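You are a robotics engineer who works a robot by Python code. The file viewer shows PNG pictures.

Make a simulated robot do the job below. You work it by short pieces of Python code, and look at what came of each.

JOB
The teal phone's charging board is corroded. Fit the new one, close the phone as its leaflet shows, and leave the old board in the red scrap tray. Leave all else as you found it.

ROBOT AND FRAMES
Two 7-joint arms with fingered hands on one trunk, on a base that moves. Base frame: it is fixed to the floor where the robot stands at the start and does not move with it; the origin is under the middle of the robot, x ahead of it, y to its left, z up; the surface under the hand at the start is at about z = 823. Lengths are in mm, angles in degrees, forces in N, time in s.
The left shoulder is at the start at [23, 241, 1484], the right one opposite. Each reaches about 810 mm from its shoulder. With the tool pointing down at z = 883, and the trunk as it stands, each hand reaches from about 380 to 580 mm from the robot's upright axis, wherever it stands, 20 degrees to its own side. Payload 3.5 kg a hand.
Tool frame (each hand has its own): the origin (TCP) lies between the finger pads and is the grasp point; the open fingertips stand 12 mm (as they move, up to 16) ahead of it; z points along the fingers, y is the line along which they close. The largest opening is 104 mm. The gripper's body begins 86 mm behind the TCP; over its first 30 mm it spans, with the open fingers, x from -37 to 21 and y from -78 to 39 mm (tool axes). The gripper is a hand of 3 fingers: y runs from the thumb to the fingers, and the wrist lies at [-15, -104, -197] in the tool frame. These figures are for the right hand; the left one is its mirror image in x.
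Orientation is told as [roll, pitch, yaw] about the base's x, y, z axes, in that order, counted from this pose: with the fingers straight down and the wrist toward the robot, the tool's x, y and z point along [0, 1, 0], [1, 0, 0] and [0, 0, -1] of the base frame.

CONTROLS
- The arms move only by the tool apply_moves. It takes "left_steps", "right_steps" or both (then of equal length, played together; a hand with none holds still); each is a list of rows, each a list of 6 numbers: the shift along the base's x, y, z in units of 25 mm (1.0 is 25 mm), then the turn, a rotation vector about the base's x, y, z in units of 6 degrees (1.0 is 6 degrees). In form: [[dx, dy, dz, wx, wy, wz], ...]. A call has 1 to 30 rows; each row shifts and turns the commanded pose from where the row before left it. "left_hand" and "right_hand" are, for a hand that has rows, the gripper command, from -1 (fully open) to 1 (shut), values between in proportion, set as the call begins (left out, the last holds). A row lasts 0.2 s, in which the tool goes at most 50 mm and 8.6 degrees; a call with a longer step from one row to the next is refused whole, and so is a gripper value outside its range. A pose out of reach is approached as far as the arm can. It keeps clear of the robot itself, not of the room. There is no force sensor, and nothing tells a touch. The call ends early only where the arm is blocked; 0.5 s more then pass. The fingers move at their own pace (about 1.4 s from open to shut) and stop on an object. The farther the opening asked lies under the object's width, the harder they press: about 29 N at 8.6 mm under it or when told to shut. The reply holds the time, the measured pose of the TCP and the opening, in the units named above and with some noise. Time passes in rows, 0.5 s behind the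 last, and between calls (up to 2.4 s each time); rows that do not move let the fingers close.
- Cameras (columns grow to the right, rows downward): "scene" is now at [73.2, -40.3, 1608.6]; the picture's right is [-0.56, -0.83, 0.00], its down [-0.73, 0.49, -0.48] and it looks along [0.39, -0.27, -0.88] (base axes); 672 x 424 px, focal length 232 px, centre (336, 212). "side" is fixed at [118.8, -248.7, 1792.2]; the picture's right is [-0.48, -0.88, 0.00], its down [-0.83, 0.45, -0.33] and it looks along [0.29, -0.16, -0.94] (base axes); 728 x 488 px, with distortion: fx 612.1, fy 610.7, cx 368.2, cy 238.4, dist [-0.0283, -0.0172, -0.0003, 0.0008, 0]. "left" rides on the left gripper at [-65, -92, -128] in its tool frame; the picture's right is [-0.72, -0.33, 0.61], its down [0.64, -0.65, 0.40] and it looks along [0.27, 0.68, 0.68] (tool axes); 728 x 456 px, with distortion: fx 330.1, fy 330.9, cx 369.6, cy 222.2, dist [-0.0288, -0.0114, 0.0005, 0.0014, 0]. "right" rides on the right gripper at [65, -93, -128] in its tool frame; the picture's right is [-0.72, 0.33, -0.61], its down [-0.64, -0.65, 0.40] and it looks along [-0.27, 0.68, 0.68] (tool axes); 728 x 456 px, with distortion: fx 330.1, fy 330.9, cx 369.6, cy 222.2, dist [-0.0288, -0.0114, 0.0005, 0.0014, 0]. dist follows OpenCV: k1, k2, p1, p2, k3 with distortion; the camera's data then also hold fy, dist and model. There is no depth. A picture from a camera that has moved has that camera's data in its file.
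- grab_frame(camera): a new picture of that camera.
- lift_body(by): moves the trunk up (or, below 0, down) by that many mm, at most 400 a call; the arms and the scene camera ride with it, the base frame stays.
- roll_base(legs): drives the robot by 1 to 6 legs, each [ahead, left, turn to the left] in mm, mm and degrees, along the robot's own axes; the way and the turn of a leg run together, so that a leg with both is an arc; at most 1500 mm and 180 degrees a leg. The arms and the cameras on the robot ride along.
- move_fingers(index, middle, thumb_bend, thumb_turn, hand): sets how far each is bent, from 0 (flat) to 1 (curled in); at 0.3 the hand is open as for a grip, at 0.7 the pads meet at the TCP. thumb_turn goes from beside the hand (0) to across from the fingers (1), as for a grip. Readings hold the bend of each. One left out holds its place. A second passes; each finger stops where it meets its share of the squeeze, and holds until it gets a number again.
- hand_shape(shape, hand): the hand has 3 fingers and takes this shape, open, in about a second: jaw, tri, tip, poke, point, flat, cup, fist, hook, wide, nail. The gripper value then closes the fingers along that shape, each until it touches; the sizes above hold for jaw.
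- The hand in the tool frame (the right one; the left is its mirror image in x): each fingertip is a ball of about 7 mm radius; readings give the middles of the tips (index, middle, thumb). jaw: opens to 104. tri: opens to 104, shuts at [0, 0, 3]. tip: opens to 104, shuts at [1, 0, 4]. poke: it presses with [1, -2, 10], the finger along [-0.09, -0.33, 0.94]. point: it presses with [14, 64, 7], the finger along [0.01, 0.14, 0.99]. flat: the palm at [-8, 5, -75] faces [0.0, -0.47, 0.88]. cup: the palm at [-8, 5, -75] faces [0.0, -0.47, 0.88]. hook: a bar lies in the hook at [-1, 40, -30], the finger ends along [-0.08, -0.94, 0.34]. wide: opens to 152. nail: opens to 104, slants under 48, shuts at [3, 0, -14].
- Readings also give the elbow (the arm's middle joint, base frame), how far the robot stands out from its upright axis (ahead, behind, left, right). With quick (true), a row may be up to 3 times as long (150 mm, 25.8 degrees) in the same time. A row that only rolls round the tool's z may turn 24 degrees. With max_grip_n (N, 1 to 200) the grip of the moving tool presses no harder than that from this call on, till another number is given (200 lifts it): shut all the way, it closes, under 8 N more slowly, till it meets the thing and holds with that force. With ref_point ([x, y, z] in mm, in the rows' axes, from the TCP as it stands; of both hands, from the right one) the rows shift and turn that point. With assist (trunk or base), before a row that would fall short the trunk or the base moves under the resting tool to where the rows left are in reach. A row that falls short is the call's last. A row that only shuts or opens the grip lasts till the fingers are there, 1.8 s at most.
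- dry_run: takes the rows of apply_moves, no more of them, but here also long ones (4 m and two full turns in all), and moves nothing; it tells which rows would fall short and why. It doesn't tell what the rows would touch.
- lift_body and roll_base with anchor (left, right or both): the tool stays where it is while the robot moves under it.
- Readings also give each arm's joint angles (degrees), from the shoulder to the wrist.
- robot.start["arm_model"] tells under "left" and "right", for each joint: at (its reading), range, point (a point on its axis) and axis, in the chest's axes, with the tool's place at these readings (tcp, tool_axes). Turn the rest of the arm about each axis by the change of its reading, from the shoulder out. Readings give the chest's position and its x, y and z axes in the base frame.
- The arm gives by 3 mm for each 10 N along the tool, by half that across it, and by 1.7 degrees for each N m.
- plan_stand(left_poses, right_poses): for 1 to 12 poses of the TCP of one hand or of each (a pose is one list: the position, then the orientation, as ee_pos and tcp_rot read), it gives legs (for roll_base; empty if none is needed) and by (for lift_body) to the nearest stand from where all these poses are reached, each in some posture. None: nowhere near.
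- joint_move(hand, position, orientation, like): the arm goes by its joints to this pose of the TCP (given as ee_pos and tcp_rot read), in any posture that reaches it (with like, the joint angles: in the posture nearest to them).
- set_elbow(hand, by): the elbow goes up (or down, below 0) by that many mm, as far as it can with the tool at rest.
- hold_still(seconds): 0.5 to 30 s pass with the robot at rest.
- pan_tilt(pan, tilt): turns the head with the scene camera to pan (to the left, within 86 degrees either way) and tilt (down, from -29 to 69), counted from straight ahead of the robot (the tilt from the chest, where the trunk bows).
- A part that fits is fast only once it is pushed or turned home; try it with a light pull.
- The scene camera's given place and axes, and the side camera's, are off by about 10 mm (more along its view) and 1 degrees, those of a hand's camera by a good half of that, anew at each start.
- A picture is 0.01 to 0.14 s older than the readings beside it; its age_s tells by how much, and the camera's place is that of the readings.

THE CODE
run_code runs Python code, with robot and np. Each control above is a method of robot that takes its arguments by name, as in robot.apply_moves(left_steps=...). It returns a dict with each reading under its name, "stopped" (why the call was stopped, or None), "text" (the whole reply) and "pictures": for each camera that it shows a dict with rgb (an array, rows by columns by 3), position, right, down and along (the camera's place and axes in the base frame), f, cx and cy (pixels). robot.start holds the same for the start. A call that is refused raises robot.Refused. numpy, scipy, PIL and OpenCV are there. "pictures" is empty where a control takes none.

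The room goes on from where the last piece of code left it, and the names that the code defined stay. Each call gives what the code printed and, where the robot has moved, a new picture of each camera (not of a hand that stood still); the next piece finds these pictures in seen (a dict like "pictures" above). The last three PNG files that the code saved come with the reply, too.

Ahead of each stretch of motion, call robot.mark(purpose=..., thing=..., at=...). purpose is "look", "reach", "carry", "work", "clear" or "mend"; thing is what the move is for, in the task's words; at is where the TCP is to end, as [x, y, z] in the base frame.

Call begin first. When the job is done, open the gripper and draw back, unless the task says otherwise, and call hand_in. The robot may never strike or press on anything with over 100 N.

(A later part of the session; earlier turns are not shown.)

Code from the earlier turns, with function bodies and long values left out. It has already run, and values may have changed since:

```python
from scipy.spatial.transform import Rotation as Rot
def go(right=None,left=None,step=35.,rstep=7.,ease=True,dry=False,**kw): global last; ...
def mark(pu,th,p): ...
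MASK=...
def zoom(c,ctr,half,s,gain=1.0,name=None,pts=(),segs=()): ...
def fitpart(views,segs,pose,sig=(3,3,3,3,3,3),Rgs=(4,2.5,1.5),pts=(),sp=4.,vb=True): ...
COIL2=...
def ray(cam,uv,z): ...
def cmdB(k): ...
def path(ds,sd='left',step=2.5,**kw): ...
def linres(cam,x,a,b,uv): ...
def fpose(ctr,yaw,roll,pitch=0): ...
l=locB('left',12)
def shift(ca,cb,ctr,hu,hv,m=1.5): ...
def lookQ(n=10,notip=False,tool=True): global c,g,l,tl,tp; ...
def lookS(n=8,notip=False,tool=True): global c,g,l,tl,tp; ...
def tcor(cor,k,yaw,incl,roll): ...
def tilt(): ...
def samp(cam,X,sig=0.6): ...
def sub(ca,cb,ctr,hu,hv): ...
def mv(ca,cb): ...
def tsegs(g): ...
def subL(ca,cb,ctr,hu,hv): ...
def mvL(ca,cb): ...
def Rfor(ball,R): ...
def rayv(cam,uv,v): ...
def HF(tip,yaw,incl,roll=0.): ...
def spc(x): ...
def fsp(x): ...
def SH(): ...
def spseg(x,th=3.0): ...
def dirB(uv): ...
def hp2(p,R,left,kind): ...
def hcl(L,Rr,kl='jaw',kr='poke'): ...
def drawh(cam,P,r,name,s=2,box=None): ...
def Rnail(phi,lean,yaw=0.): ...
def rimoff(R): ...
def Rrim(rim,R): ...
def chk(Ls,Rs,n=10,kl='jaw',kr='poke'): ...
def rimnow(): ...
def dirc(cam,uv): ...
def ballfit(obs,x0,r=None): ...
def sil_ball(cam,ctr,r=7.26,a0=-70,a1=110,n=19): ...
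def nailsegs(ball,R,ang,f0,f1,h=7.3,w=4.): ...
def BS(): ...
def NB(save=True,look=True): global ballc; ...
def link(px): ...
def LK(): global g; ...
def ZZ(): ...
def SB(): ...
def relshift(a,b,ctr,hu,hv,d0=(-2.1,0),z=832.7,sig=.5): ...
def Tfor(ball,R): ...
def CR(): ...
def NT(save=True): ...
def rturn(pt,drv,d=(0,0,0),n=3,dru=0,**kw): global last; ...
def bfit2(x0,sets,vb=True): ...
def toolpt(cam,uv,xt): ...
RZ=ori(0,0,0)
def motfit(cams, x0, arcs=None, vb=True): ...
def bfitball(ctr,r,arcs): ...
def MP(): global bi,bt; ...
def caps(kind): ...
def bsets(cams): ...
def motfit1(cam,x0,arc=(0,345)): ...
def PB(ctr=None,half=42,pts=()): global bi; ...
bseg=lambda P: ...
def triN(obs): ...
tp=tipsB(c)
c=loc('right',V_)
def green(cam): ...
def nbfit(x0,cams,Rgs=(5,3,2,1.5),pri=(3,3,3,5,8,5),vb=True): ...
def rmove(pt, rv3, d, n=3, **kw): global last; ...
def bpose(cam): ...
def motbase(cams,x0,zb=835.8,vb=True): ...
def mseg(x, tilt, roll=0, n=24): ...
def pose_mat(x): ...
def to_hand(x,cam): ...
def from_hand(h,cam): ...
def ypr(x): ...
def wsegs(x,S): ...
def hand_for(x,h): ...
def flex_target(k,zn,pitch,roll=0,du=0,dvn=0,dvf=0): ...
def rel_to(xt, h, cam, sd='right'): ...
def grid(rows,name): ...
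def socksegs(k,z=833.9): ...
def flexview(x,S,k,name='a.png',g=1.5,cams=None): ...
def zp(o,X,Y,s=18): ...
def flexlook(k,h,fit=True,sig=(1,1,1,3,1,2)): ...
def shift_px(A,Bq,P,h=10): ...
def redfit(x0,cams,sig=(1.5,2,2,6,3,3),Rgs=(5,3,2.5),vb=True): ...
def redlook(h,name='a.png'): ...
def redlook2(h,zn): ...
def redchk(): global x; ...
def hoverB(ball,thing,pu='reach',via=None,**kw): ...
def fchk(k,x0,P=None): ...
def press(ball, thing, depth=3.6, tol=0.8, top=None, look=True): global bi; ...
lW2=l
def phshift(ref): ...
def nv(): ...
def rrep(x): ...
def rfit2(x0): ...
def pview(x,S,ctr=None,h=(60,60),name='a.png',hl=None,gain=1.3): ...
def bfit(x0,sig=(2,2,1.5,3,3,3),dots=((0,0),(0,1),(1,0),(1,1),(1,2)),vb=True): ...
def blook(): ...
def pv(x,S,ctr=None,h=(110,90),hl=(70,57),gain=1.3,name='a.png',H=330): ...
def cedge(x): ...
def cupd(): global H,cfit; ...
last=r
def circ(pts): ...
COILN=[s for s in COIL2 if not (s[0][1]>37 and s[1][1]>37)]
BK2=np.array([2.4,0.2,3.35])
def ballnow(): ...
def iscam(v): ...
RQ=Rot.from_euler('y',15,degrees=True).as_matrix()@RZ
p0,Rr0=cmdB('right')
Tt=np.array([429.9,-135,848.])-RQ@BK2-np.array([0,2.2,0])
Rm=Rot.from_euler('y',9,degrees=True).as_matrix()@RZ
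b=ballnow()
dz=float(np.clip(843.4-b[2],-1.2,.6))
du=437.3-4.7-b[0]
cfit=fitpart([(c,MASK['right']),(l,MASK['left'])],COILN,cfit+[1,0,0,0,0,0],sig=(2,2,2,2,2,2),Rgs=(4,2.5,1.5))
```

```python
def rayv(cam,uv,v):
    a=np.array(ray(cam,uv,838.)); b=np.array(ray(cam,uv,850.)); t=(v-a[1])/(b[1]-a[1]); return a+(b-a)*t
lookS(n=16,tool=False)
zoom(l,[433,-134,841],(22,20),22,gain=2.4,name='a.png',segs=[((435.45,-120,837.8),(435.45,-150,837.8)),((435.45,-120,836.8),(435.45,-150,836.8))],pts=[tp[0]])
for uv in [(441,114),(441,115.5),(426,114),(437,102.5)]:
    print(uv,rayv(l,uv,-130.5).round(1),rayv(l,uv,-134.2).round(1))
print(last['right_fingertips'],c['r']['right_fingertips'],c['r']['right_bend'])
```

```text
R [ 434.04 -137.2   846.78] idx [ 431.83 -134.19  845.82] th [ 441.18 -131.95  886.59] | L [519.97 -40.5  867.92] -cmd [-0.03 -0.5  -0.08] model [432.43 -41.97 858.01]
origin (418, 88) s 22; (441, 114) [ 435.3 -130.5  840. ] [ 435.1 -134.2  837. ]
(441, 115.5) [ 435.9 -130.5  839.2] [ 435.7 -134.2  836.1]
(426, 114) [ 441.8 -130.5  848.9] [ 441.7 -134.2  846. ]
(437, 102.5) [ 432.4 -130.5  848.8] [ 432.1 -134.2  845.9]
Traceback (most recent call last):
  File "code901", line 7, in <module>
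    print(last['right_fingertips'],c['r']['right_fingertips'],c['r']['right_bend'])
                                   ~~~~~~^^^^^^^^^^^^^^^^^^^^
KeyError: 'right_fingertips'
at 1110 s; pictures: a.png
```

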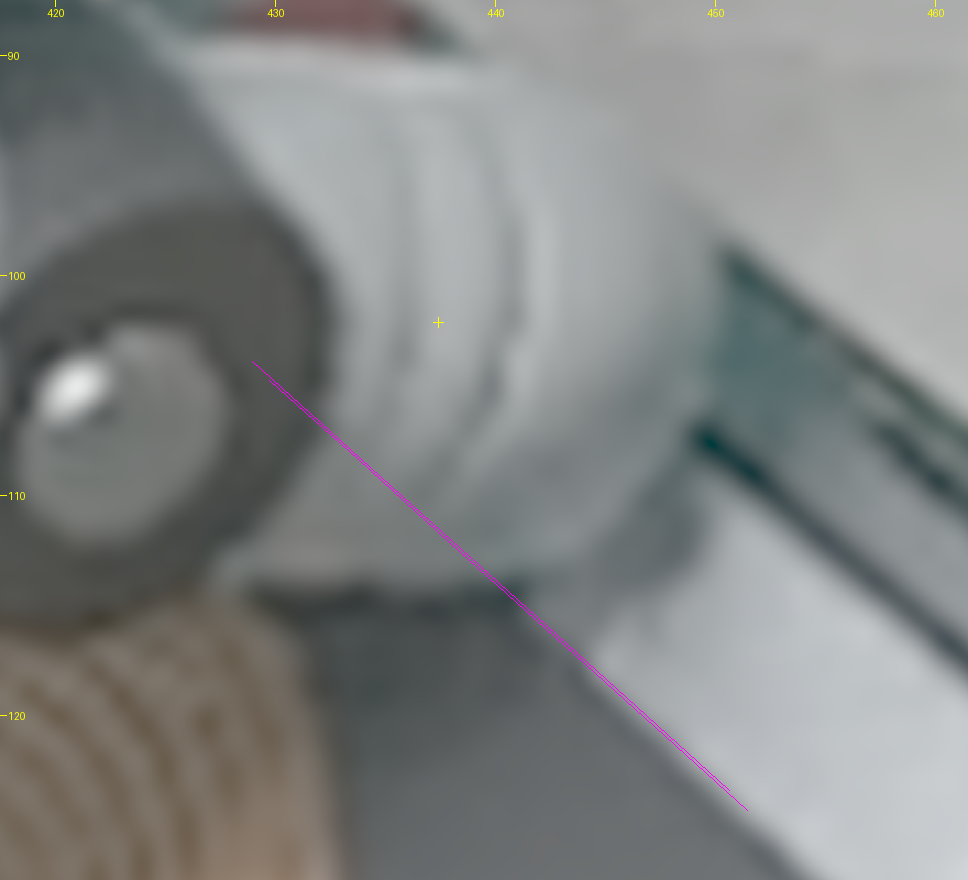

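```python
r=path([(-2,0,1),(-1.6,0,0.6)],sd='right',step=1.3)
lookS(n=12,tool=False); b=ballnow(); print(b,(c['tcp']-cmdB('right')[0]).round(2))
cfit=fitpart([(c,MASK['right']),(l,MASK['left'])],COILN,cfit,sig=(2,2,2,2,2,2),Rgs=(4,2.5,1.5)); print(ypr(cfit)); cedge(cfit)
ue=cfit[0]-30.05
zoom(l,[433,-134,841],(22,20),22,gain=2.4,name='a.png',segs=[((ue,-120,837.8),(ue,-150,837.8))],pts=[tp[0],b])
```

```text
right t 1110.7 bench [ 432.08 -136.55  848.5 ] [ 0.1  15.   -0.28] w 0.1 tips [[1.5, 1.7, 4.5], [-8.4, -3.9, -46.0], [5.2, -3.5, -40.3]] bend [0.7, 0.93, 1.0, 1.0] stop None []
R [ 430.99 -136.89  848.81] idx [ 431.48 -135.4   844.02] th [ 438.   -131.67  888.64] | L [519.98 -40.4  867.91] -cmd [-0.02 -0.4  -0.09] model [432.44 -41.87 858.  ]
[ 430.34 -134.49  845.51] [0.91 2.71 2.02]
pose [ 465.79 -143.17  838.46   -0.33   -0.28    0.08] n [45, 132] med 0.11 sd [0.04 0.08 0.08 0.12 0.14 0.11]
[ 0.08 -0.28 -0.33]
bottom corners [[435.81, -180.47, 837.03], [495.9, -180.38, 837.33], [435.7, -105.97, 836.6], [495.8, -105.88, 836.9]]
origin (418, 88) s 22;
at 1111 s; pictures: scene, right, side, a.png
```

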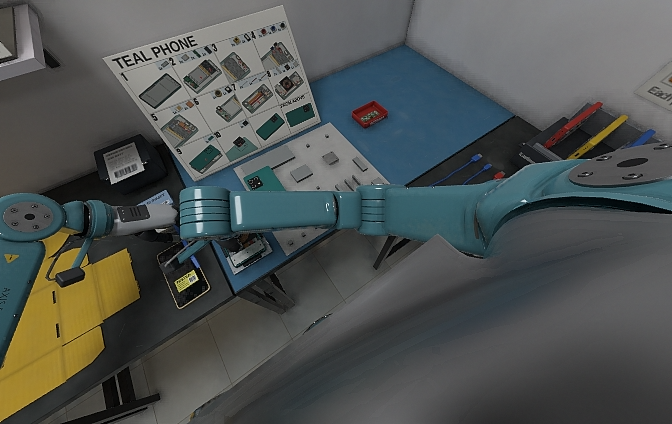

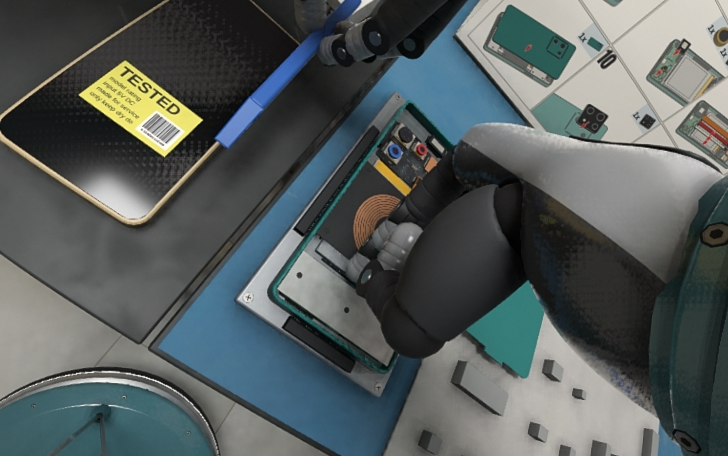

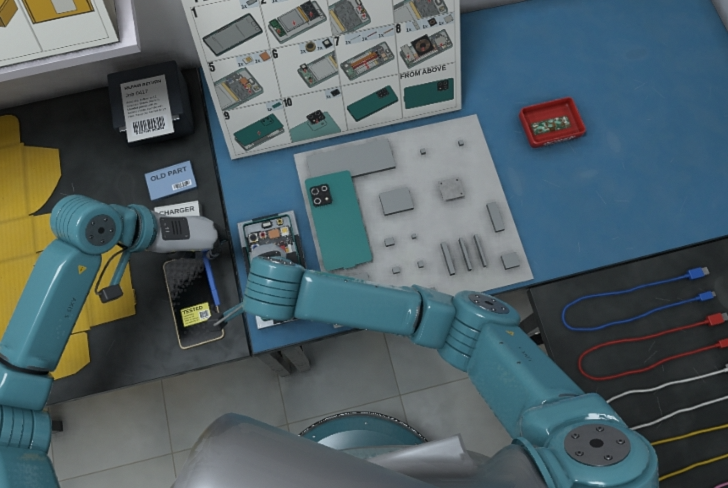

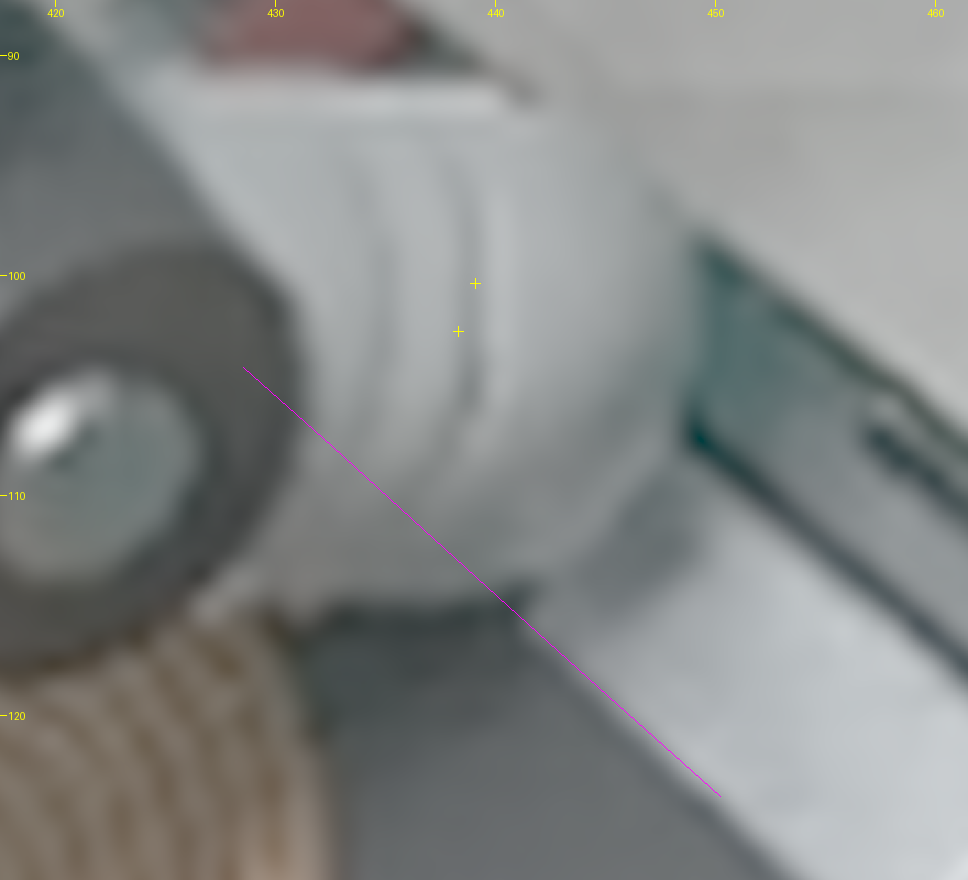

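```python
r=path([(1.2,0,0.4),(1.4,0,0.1)],sd='right',step=1.3)
lookS(n=12,tool=False); b=ballnow(); print(b,(c['tcp']-cmdB('right')[0]).round(2))
cfit=fitpart([(c,MASK['right']),(l,MASK['left'])],COILN,cfit+[.7,0,0,0,0,0],sig=(2,2,2,2,2,2),Rgs=(4,2.5,1.5)); print(ypr(cfit)); cedge(cfit)
ue=cfit[0]-30.05
zoom(l,[433,-134,841],(22,20),22,gain=2.4,name='a.png',segs=[((ue,-120,837.8),(ue,-150,837.8))],pts=[tp[0],b])
```

```text
right t 1111.8 bench [ 434.27 -136.59  847.7 ] [-0.   15.   -0.28] w 0.1 tips [[1.8, 1.5, 2.9], [-8.4, -3.9, -46.0], [5.2, -3.5, -40.3]] bend [0.71, 0.93, 1.0, 1.0] stop None []
R [ 432.65 -136.22  848.13] idx [ 433.36 -134.43  844.94] th [ 439.67 -130.98  887.96] | L [520.   -40.41 867.93] -cmd [ 0.   -0.41 -0.07] model [432.47 -41.87 858.02]
[ 431.99 -133.82  844.84] [-0.03  3.38  0.84]
pose [ 465.77 -143.17  838.39   -0.35   -0.29    0.07] n [39, 129] med 0.11 sd [0.04 0.08 0.08 0.13 0.15 0.11]
[ 0.07 -0.29 -0.35]
bottom corners [[435.77, -180.46, 836.97], [495.87, -180.39, 837.27], [435.68, -105.97, 836.51], [495.78, -105.89, 836.81]]
origin (418, 88) s 22;
at 1112 s; pictures: scene, side, a.png
```

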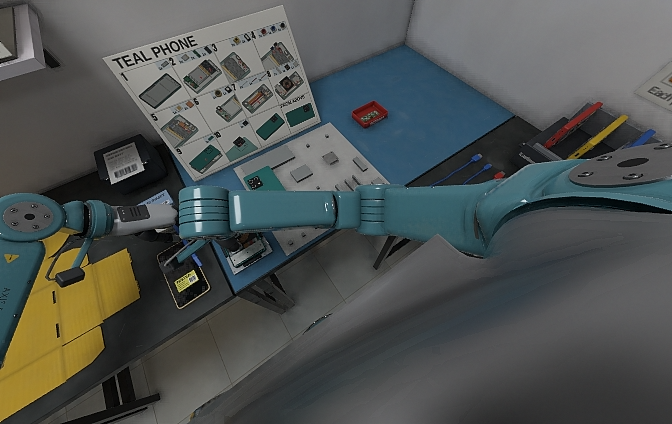

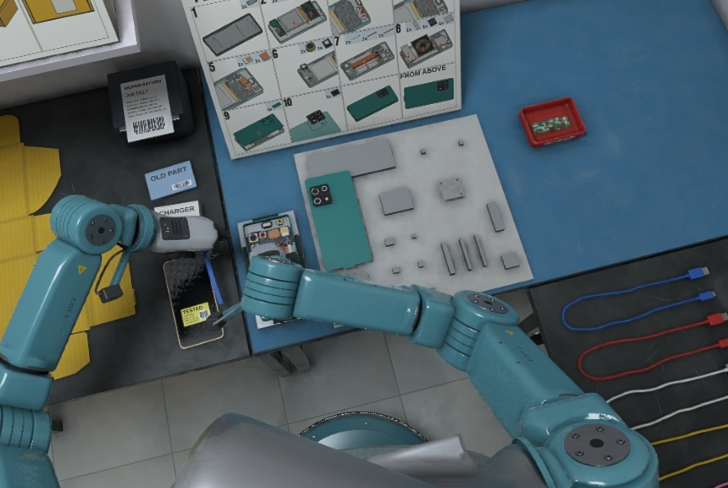

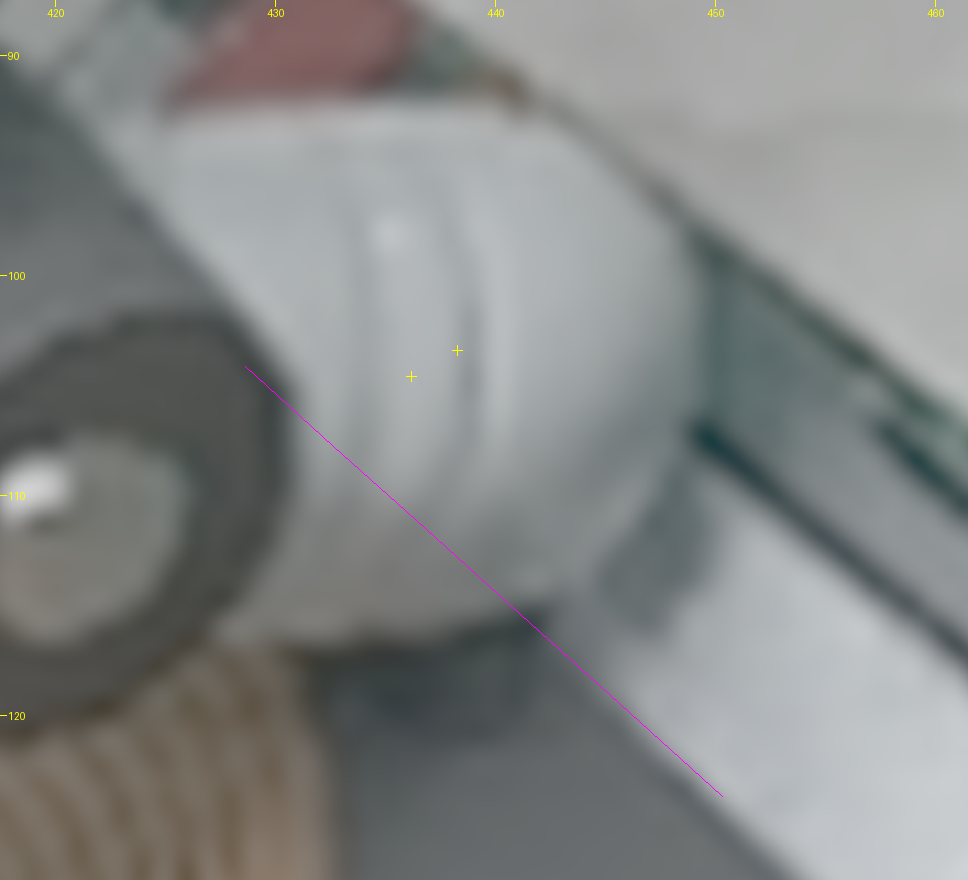

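```python
r=path([(-1.8,0,0),(-1.0,0,-1.3),(0.3,0,-0.6)],sd='right',step=1.5)
lookS(n=12,tool=False); b=ballnow(); print(b,(c['tcp']-cmdB('right')[0]).round(2))
zoom(l,[433,-134,841],(22,20),18,gain=2.4,name='b.png',segs=[((ue,-120,837.8),(ue,-150,837.8))],pts=[tp[0],b])
r=path([(3.2,0,0)],sd='right',step=1.1)
lookS(n=12,tool=False); b=ballnow(); print(b,(c['tcp']-cmdB('right')[0]).round(2))
cfit=fitpart([(c,MASK['right']),(l,MASK['left'])],COILN,cfit+[.7,0,0,0,0,0],sig=(2,2,2,2,2,2),Rgs=(4,2.5,1.5)); print(ypr(cfit)); cedge(cfit)
ue=cfit[0]-30.05
zoom(l,[433,-134,841],(22,20),18,gain=2.4,name='a.png',segs=[((ue,-120,837.8),(ue,-150,837.8))],pts=[tp[0],b])
```

```text
right t 1112.9 bench [ 430.94 -136.13  847.4 ] [ 0.   14.9  -0.38] w 0.1 tips [[2.0, -0.5, 3.5], [-8.4, -3.9, -46.0], [5.2, -3.5, -40.3]] bend [0.71, 0.93, 1.0, 1.0] stop None []
R [ 430.41 -136.59  847.84] idx [ 429.05 -134.59  844.58] th [ 437.39 -131.37  887.68] | L [520.02 -40.56 867.71] -cmd [ 0.02 -0.56 -0.29] model [432.49 -42.03 857.82]
[ 429.76 -134.19  844.55] [0.23 3.01 2.45]
origin (418, 88) s 18; right t 1114.0 bench [ 433.08 -134.84  845.6 ] [-0.1  15.   -0.18] w 0.1 tips [[2.9, -2.2, 1.8], [-8.4, -3.9, -46.0], [5.2, -3.5, -40.3]] bend [0.71, 0.93, 1.0, 1.0] stop None []
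R [ 432.81 -136.44  846.32] idx [ 430.23 -133.53  845.15] th [ 439.97 -131.16  886.12] | L [519.9  -40.49 867.96] -cmd [-0.1  -0.49 -0.04] model [432.37 -41.97 858.05]
[ 432.14 -134.05  843.02] [-0.57  3.16  0.93]
pose [ 465.78 -143.04  838.46   -0.2    -0.25    0.28] n [39, 135] med 0.12 sd [0.03 0.08 0.08 0.13 0.15 0.11]
[ 0.28 -0.25 -0.2 ]
bottom corners [[435.92, -180.44, 836.95], [496.02, -180.15, 837.22], [435.56, -105.94, 836.69], [495.66, -105.65, 836.96]]
origin (418, 88) s 18;
at 1114 s; pictures: scene, side, b.png, a.png
```

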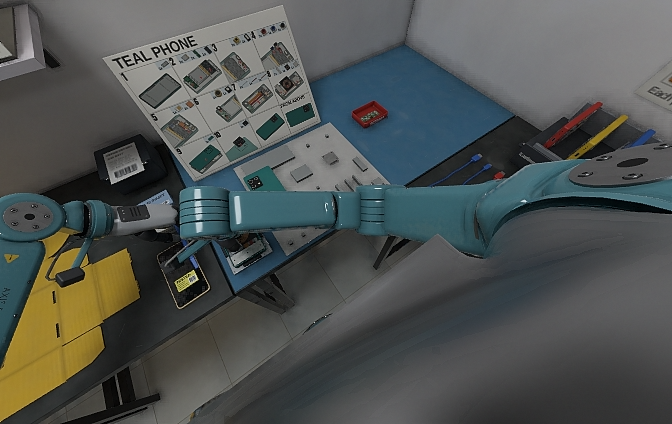

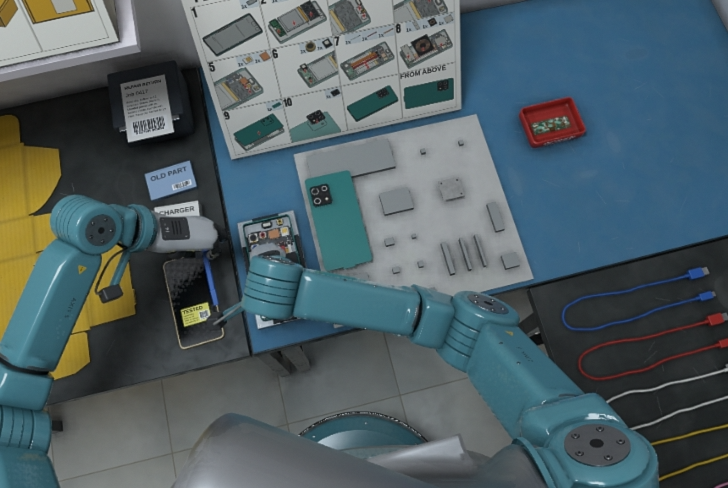

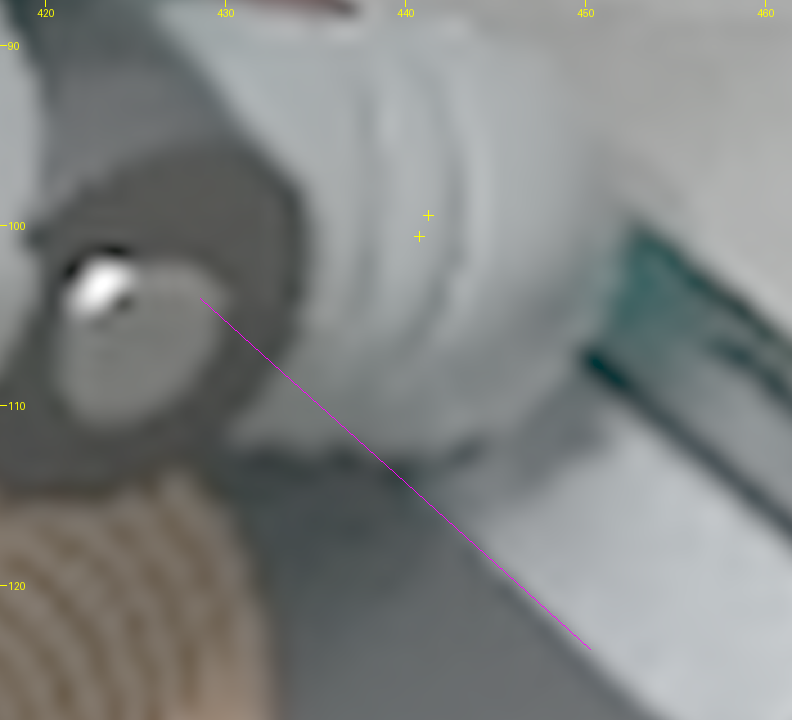

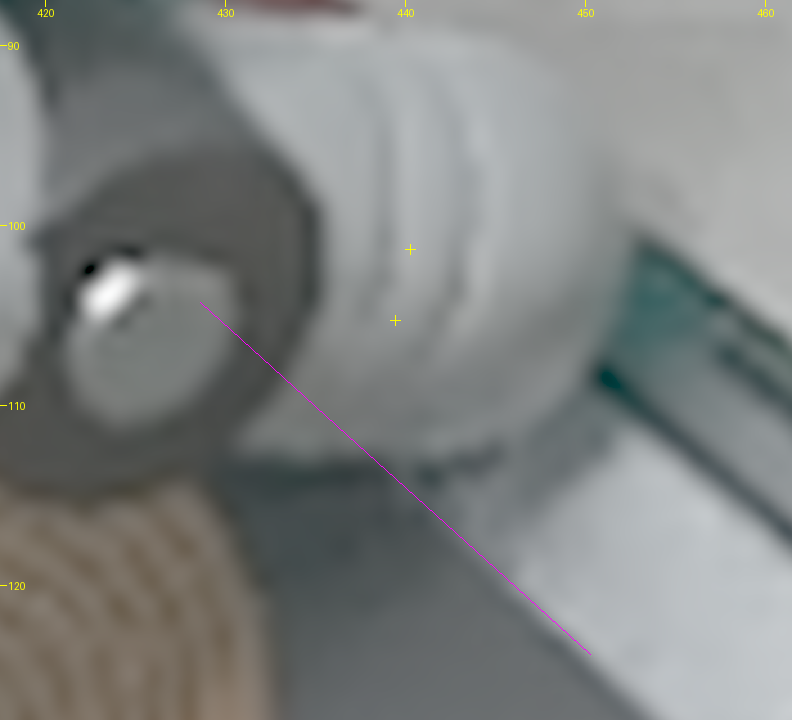

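```python
RN=Rot.from_euler('y',-8,degrees=True).as_matrix()@RZ
p0,Rr0=cmdB('right')
Tt=np.array([465,-143,849.5])-RN@BK2-np.array([0,2.2,0.5]); mark('work','coil',Tt-[0,0,5])
r=go(right=[(p0+[-1,0,5],Rr0),(p0+[14,-3,13],RZ),(Tt+[-2,0,3],RN),(Tt,RN)],step=11)
PB(ctr=[466,-143,838],half=60); print(ballnow())
cfit=fitpart([(c,MASK['right']),(l,MASK['left'])],COILN,cfit,sig=(2,2,2,2,2,2),Rgs=(4,2.5,1.5)); print(ypr(cfit)); cedge(cfit)
lC0=l; print([shift_px(lW2,l,P_) for P_ in [(516,-119,838),(533,-152,836),(533,-168,835),(429,-95,833)]])
```

```text
right t 1115.6 bench [ 465.33 -144.92  851.6 ] [ 0.1  -7.9  -0.28] w 0.1 tips [[1.2, 1.0, 3.1], [-8.4, -3.9, -46.0], [6.4, -3.8, -40.7]] bend [0.71, 0.93, 1.0, 1.0] stop None []
R [ 464.39 -144.12  852.48] idx [ 465.81 -142.93  849.55] th [ 455.17 -137.73  892.3 ] | L [520.23 -40.22 868.16] -cmd [ 0.23 -0.22  0.16] model [432.69 -41.66 858.24]
ball(model) [ 465.79 -142.67  849.02] read [ 465.8 -142.9  849.5] R-cmd [0.06 3.48 0.19]
origin (342, 81) s 6.666666666666667; origin (286, 219) s 6.666666666666667; [ 465.06 -141.72  849.19]
pose [ 465.1  -142.13  839.41   -0.44    1.72   -2.19] n [54, 74] med 0.39 sd [0.07 0.08 0.08 0.15 0.16 0.18]
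[-2.2   1.72 -0.47]
bottom corners [[433.62, -178.21, 839.11], [493.65, -180.52, 837.31], [436.46, -103.77, 838.5], [496.49, -106.07, 836.7]]
[(array([-0.6,  0.6]), 0.96), (array([-0.4,  0.4]), 0.98), (array([-0.6,  0.4]), 0.99), (array([0., 0.]), 0.99)]
at 1116 s; pictures: scene, right, side, a.png
```

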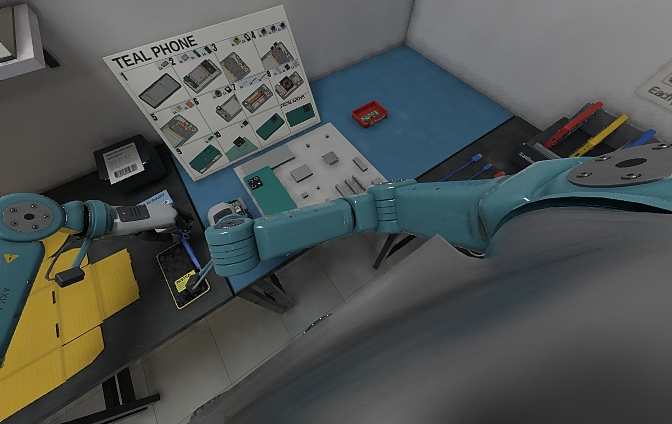

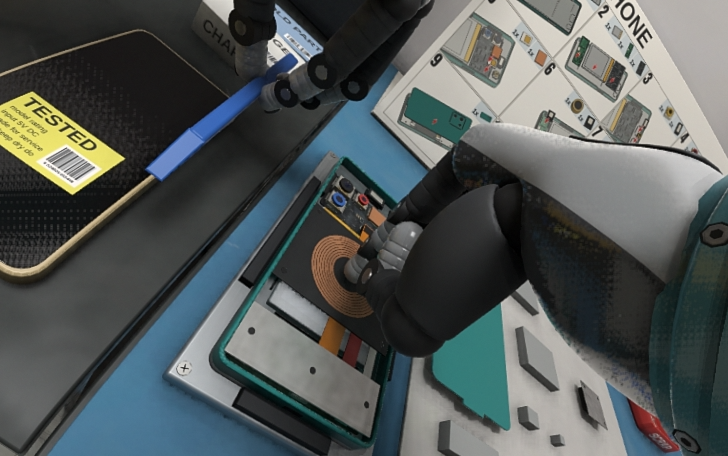

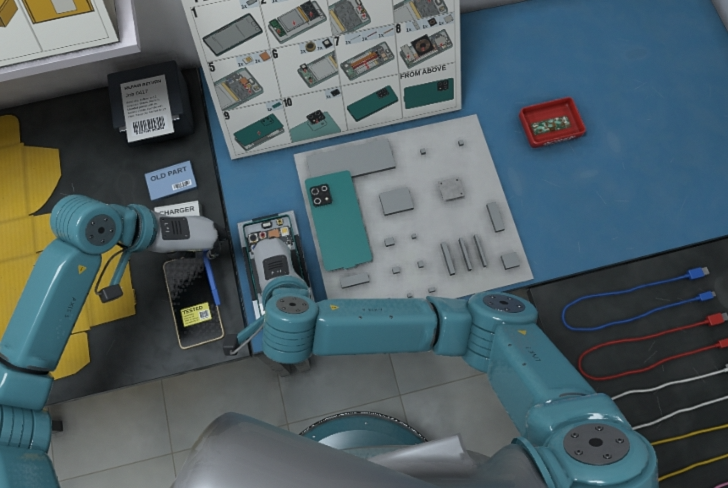

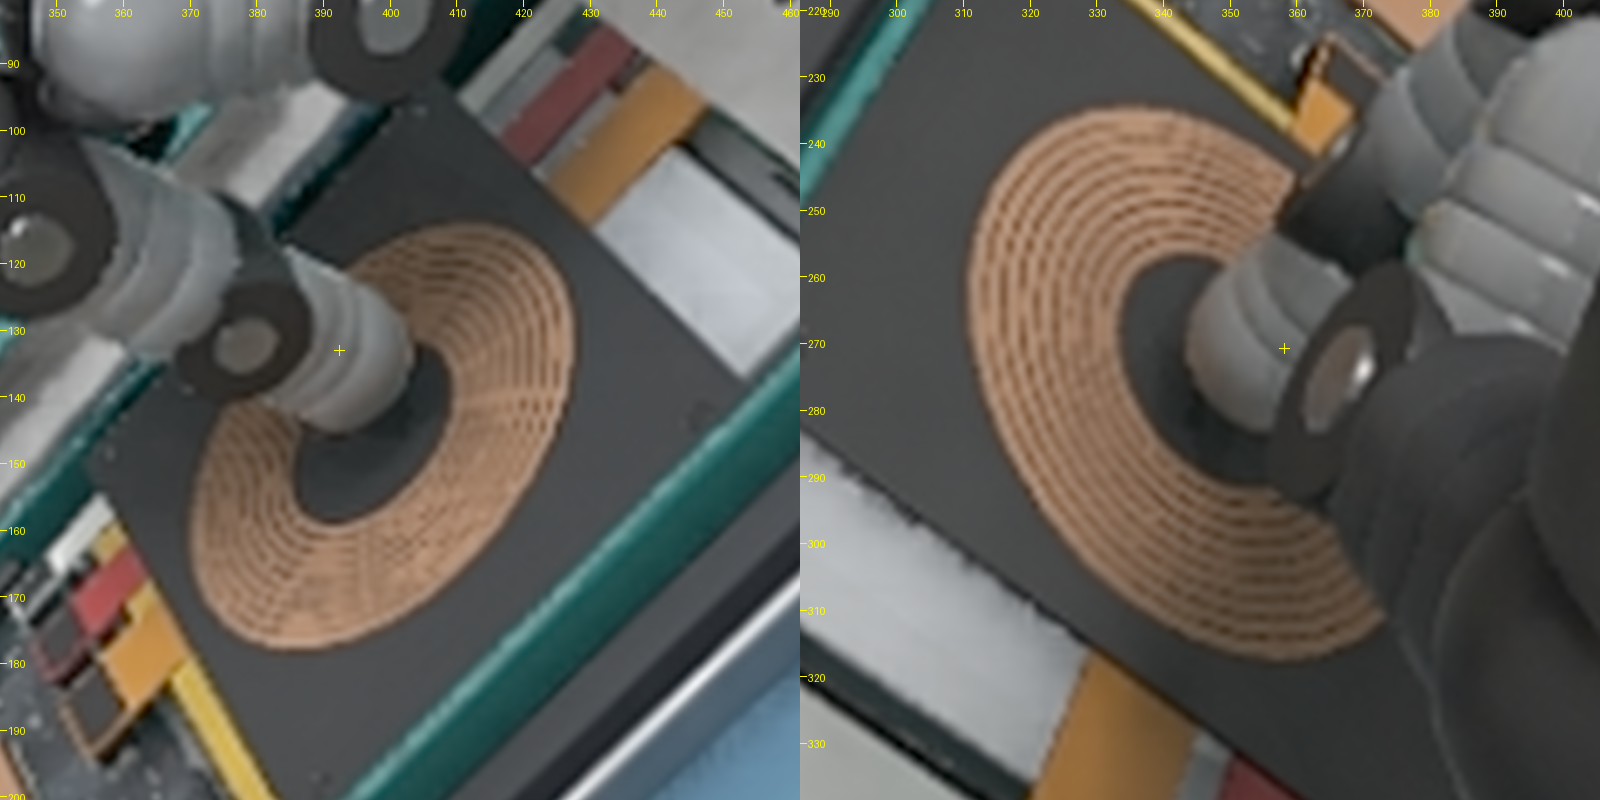

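```python
cfit=fitpart([(c,MASK['right']),(l,MASK['left'])],COILN,fpose([470.5,-143.2,838.4],0,0,0),sig=(2,2,1,1,1,2),Rgs=(4,2.5,1.5)); print(ypr(cfit)); cedge(cfit)
pv(cfit,COIL2,gain=1.7,hl=(90,74),h=(100,90),H=400)
```

```text
pose [ 470.26 -143.31  838.25   -0.52   -0.47   -0.69] n [85, 143] med 0.21 sd [0.03 0.05 0.05 0.12 0.1  0.11]
[-0.68 -0.48 -0.52]
bottom corners [[439.78, -180.21, 836.83], [499.88, -180.93, 837.33], [440.68, -105.72, 836.16], [500.77, -106.44, 836.66]]
origin (307, 72) s 5.405405405405405; origin (249, 184) s 4.444444444444445;
at 1116 s; pictures: a.png
```

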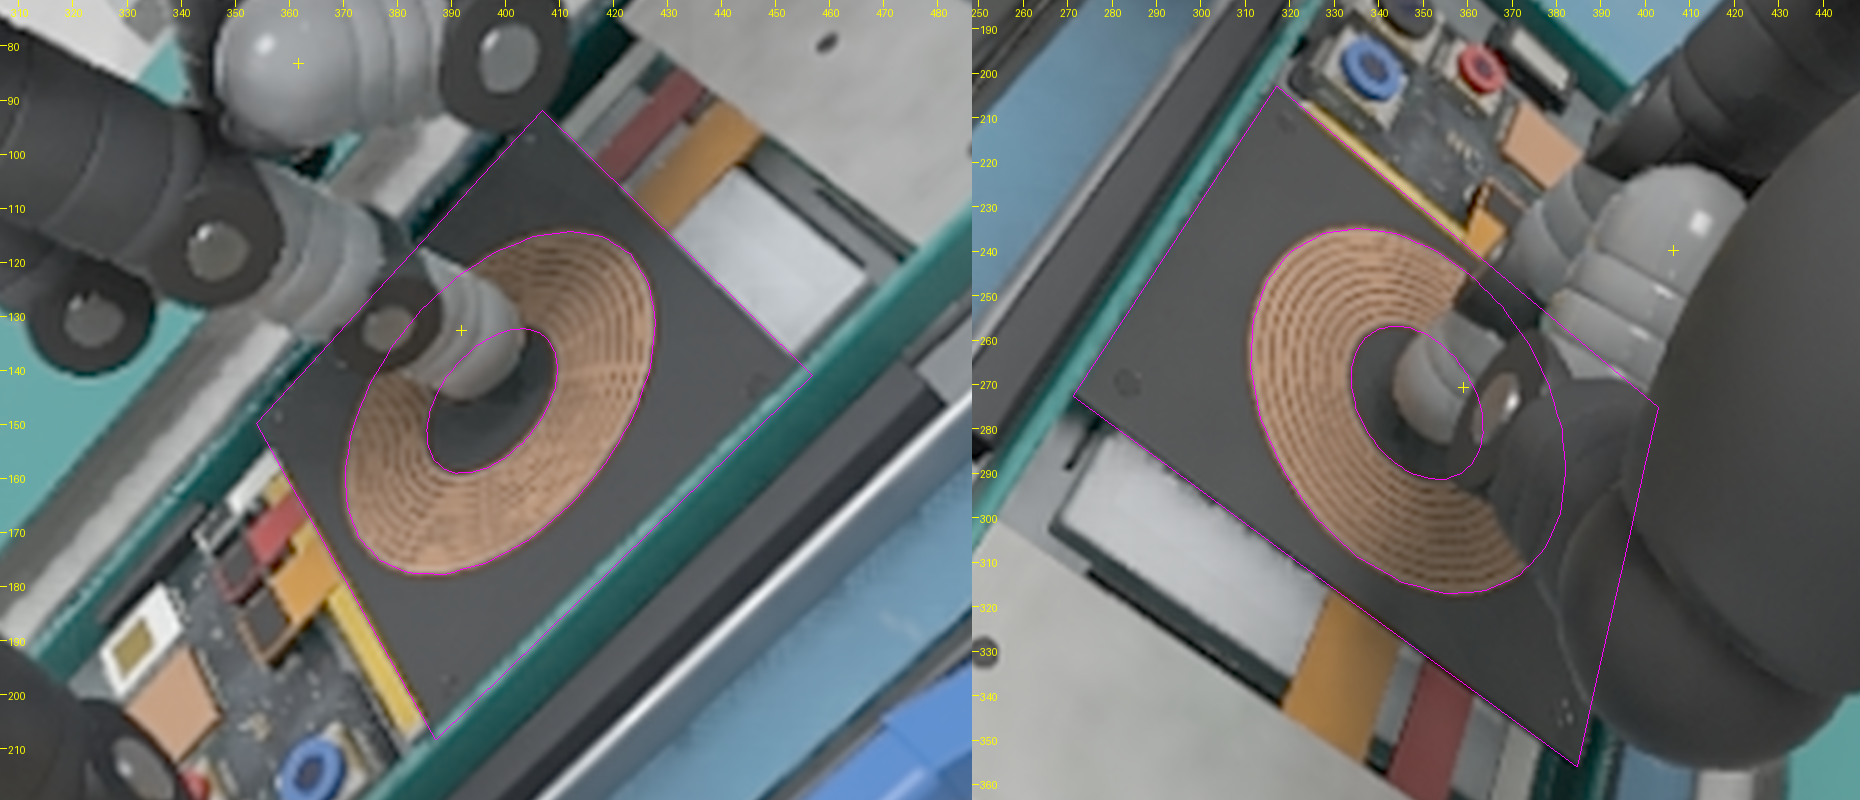

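```python
BK2=np.array([1.8,0.6,3.2])
d=np.array([507,-133,846.5])-ballnow(); mark('mend','coil',c['tcp']+d)
r=path([d*[.8,.85,-.3],d*[.2,.15,1.3]],sd='right',step=12)
lookS(tool=False); b=ballnow(); print(b,(c['tcp']-cmdB('right')[0]).round(2))
d=np.array([506.6,-133,843.6])-b; off=c['tcp']-cmdB('right')[0]; print(d)
r=path([d],sd='right',step=1.6)
PB(ctr=[502,-133,838],half=40); print(ballnow())
```

```text
right t 1116.8 bench [ 507.14 -135.21  849.3 ] [ 0.1  -7.8  -0.28] w 0.1 tips [[1.2, 1.0, 3.1], [-8.4, -3.9, -46.0], [6.4, -3.8, -40.7]] bend [0.71, 0.93, 1.0, 1.0] stop None []
R [ 505.9  -135.63  849.58] idx [ 507.32 -134.44  846.64] th [ 496.74 -129.23  889.41] | L [520.24 -40.15 868.17] -cmd [ 0.24 -0.15  0.17] model [432.71 -41.6  858.2 ]
[ 506.94 -133.83  846.49] [0.   2.65 0.18]
[-0.34  0.83 -2.89]
right t 1117.6 bench [ 503.91 -133.58  845.3 ] [ 0.1  -7.9  -0.28] w 0.1 tips [[1.2, 1.0, 3.1], [-8.4, -3.9, -46.0], [6.4, -3.8, -40.7]] bend [0.71, 0.93, 1.0, 1.0] stop None []
R [ 504.53 -134.82  847.1 ] idx [ 505.94 -133.62  844.17] th [ 495.35 -128.4   886.93] | L [520.17 -40.2  868.16] -cmd [ 0.17 -0.2   0.16] model [432.64 -41.65 858.2 ]
ball(model) [ 505.93 -133.36  843.64] read [ 505.9 -133.6  844.2] R-cmd [-1.04  2.63  0.6 ]
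origin (332, 146) s 10.0; origin (309, 240) s 10.0; [ 505.57 -133.02  844.01]
at 1118 s; pictures: scene, right, side, a.png
```

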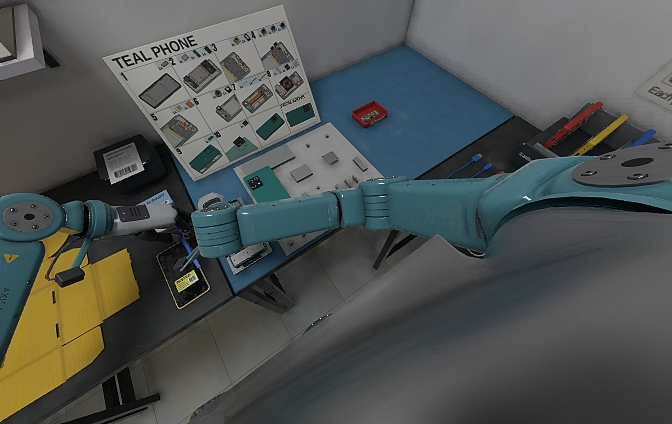

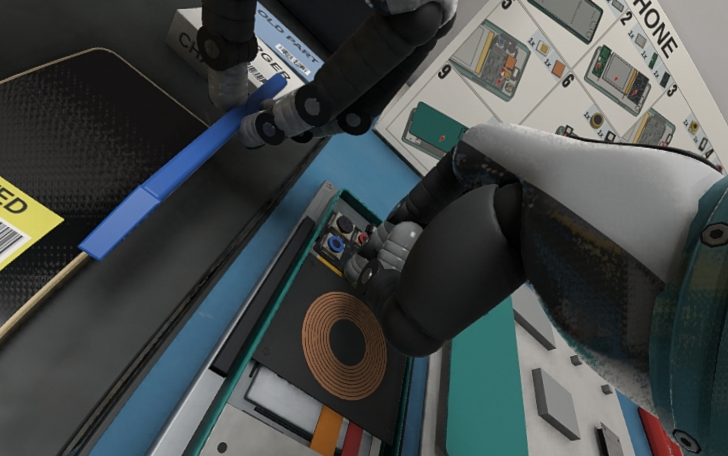

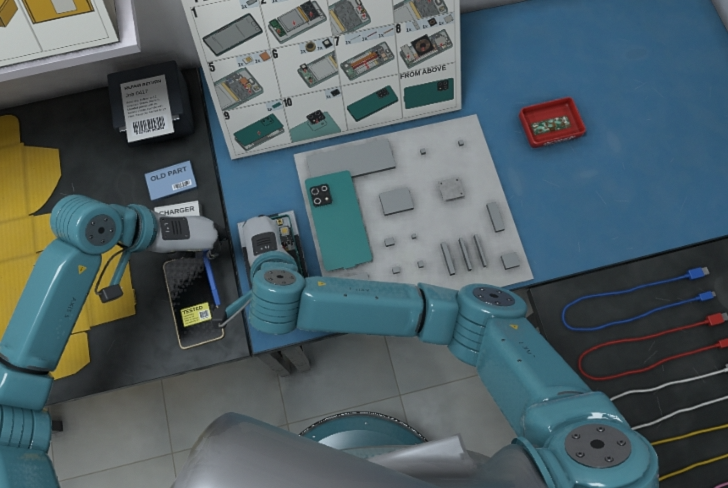

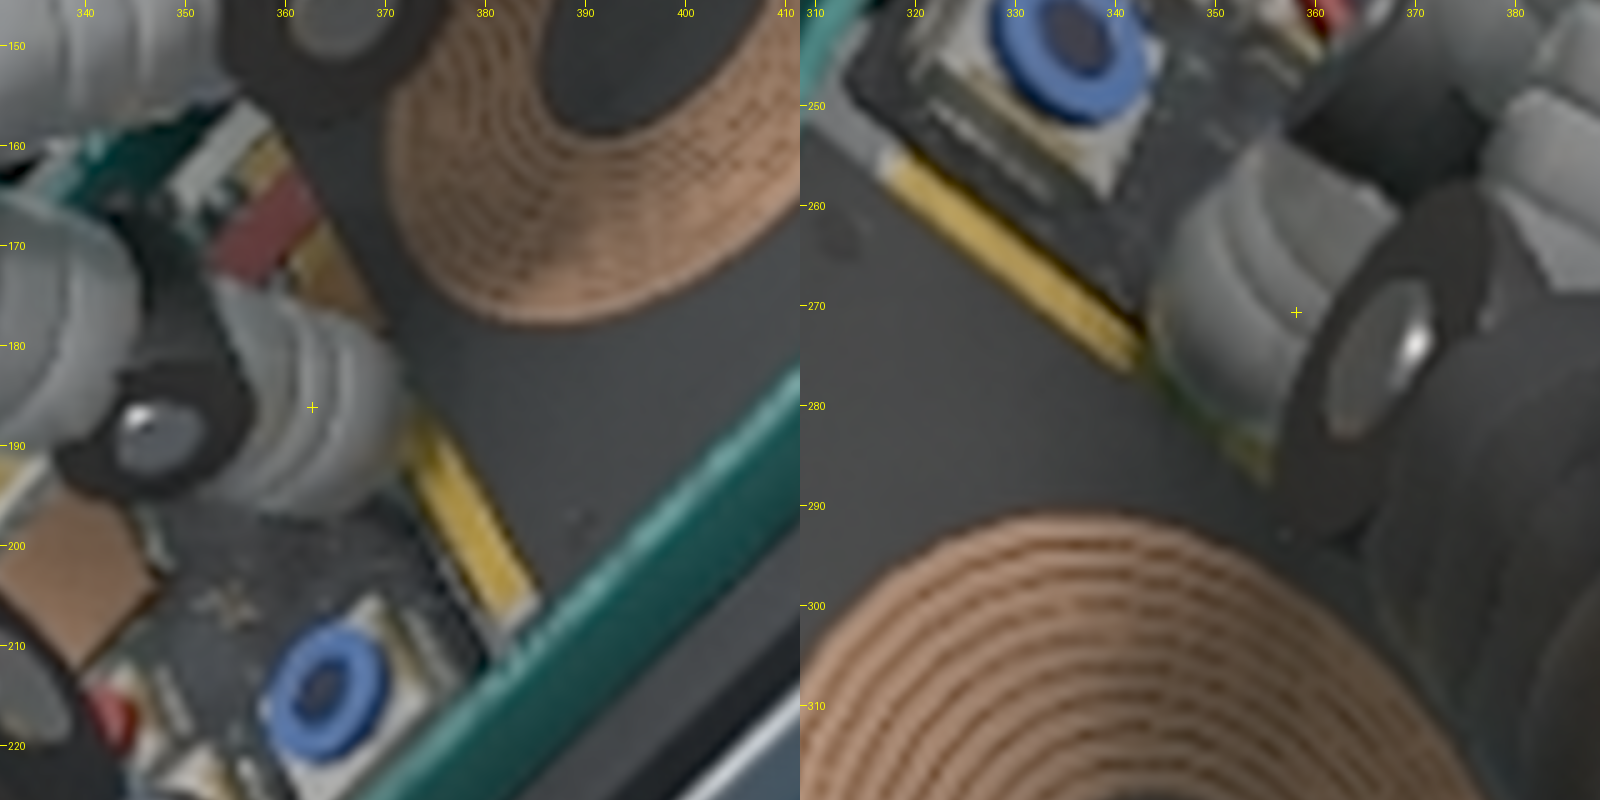

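```python
r=path([(-1.0,0,-0.3),(-2.6,0,0)],sd='right',step=1.0)
PB(ctr=[502,-133,838],half=40); print(ballnow())
cfit=fitpart([(c,MASK['right']),(l,MASK['left'])],COILN,fpose([468.5,-143.3,838.3],0,0,0),sig=(2,2,1,1,1,2),Rgs=(5,4,2.5,1.5)); print(ypr(cfit)); cedge(cfit)
pv(cfit,COIL2,gain=1.7,hl=(90,74),h=(100,90),H=380,name='b.png')
```

```text
right t 1118.7 bench [ 502.36 -135.13  847.4 ] [ 0.1  -7.9  -0.28] w 0.1 tips [[1.2, 1.0, 3.1], [-8.4, -3.9, -46.0], [6.4, -3.8, -40.7]] bend [0.71, 0.93, 1.0, 1.0] stop None []
R [ 502.27 -134.87  847.71] idx [ 503.68 -133.67  844.77] th [ 493.07 -128.46  887.53] | L [520.12 -40.38 867.9 ] -cmd [ 0.12 -0.38 -0.1 ] model [432.59 -41.85 857.96]
ball(model) [ 503.67 -133.41  844.24] read [ 503.7 -133.7  844.8] R-cmd [0.3  2.58 1.5 ]
origin (332, 146) s 10.0; origin (310, 237) s 10.0; [ 503.31 -133.07  844.62]
pose [ 470.19 -143.38  838.38   -0.6     0.02   -0.82] n [53, 137] med 0.15 sd [0.03 0.06 0.06 0.1  0.12 0.09]
[-0.82  0.01 -0.6 ]
bottom corners [[439.61, -180.21, 837.28], [499.71, -181.07, 837.27], [440.68, -105.72, 836.5], [500.77, -106.58, 836.48]]
origin (307, 71) s 5.135135135135135; origin (248, 247) s 4.222222222222222;
at 1119 s; pictures: scene, side, a.png, b.png
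```

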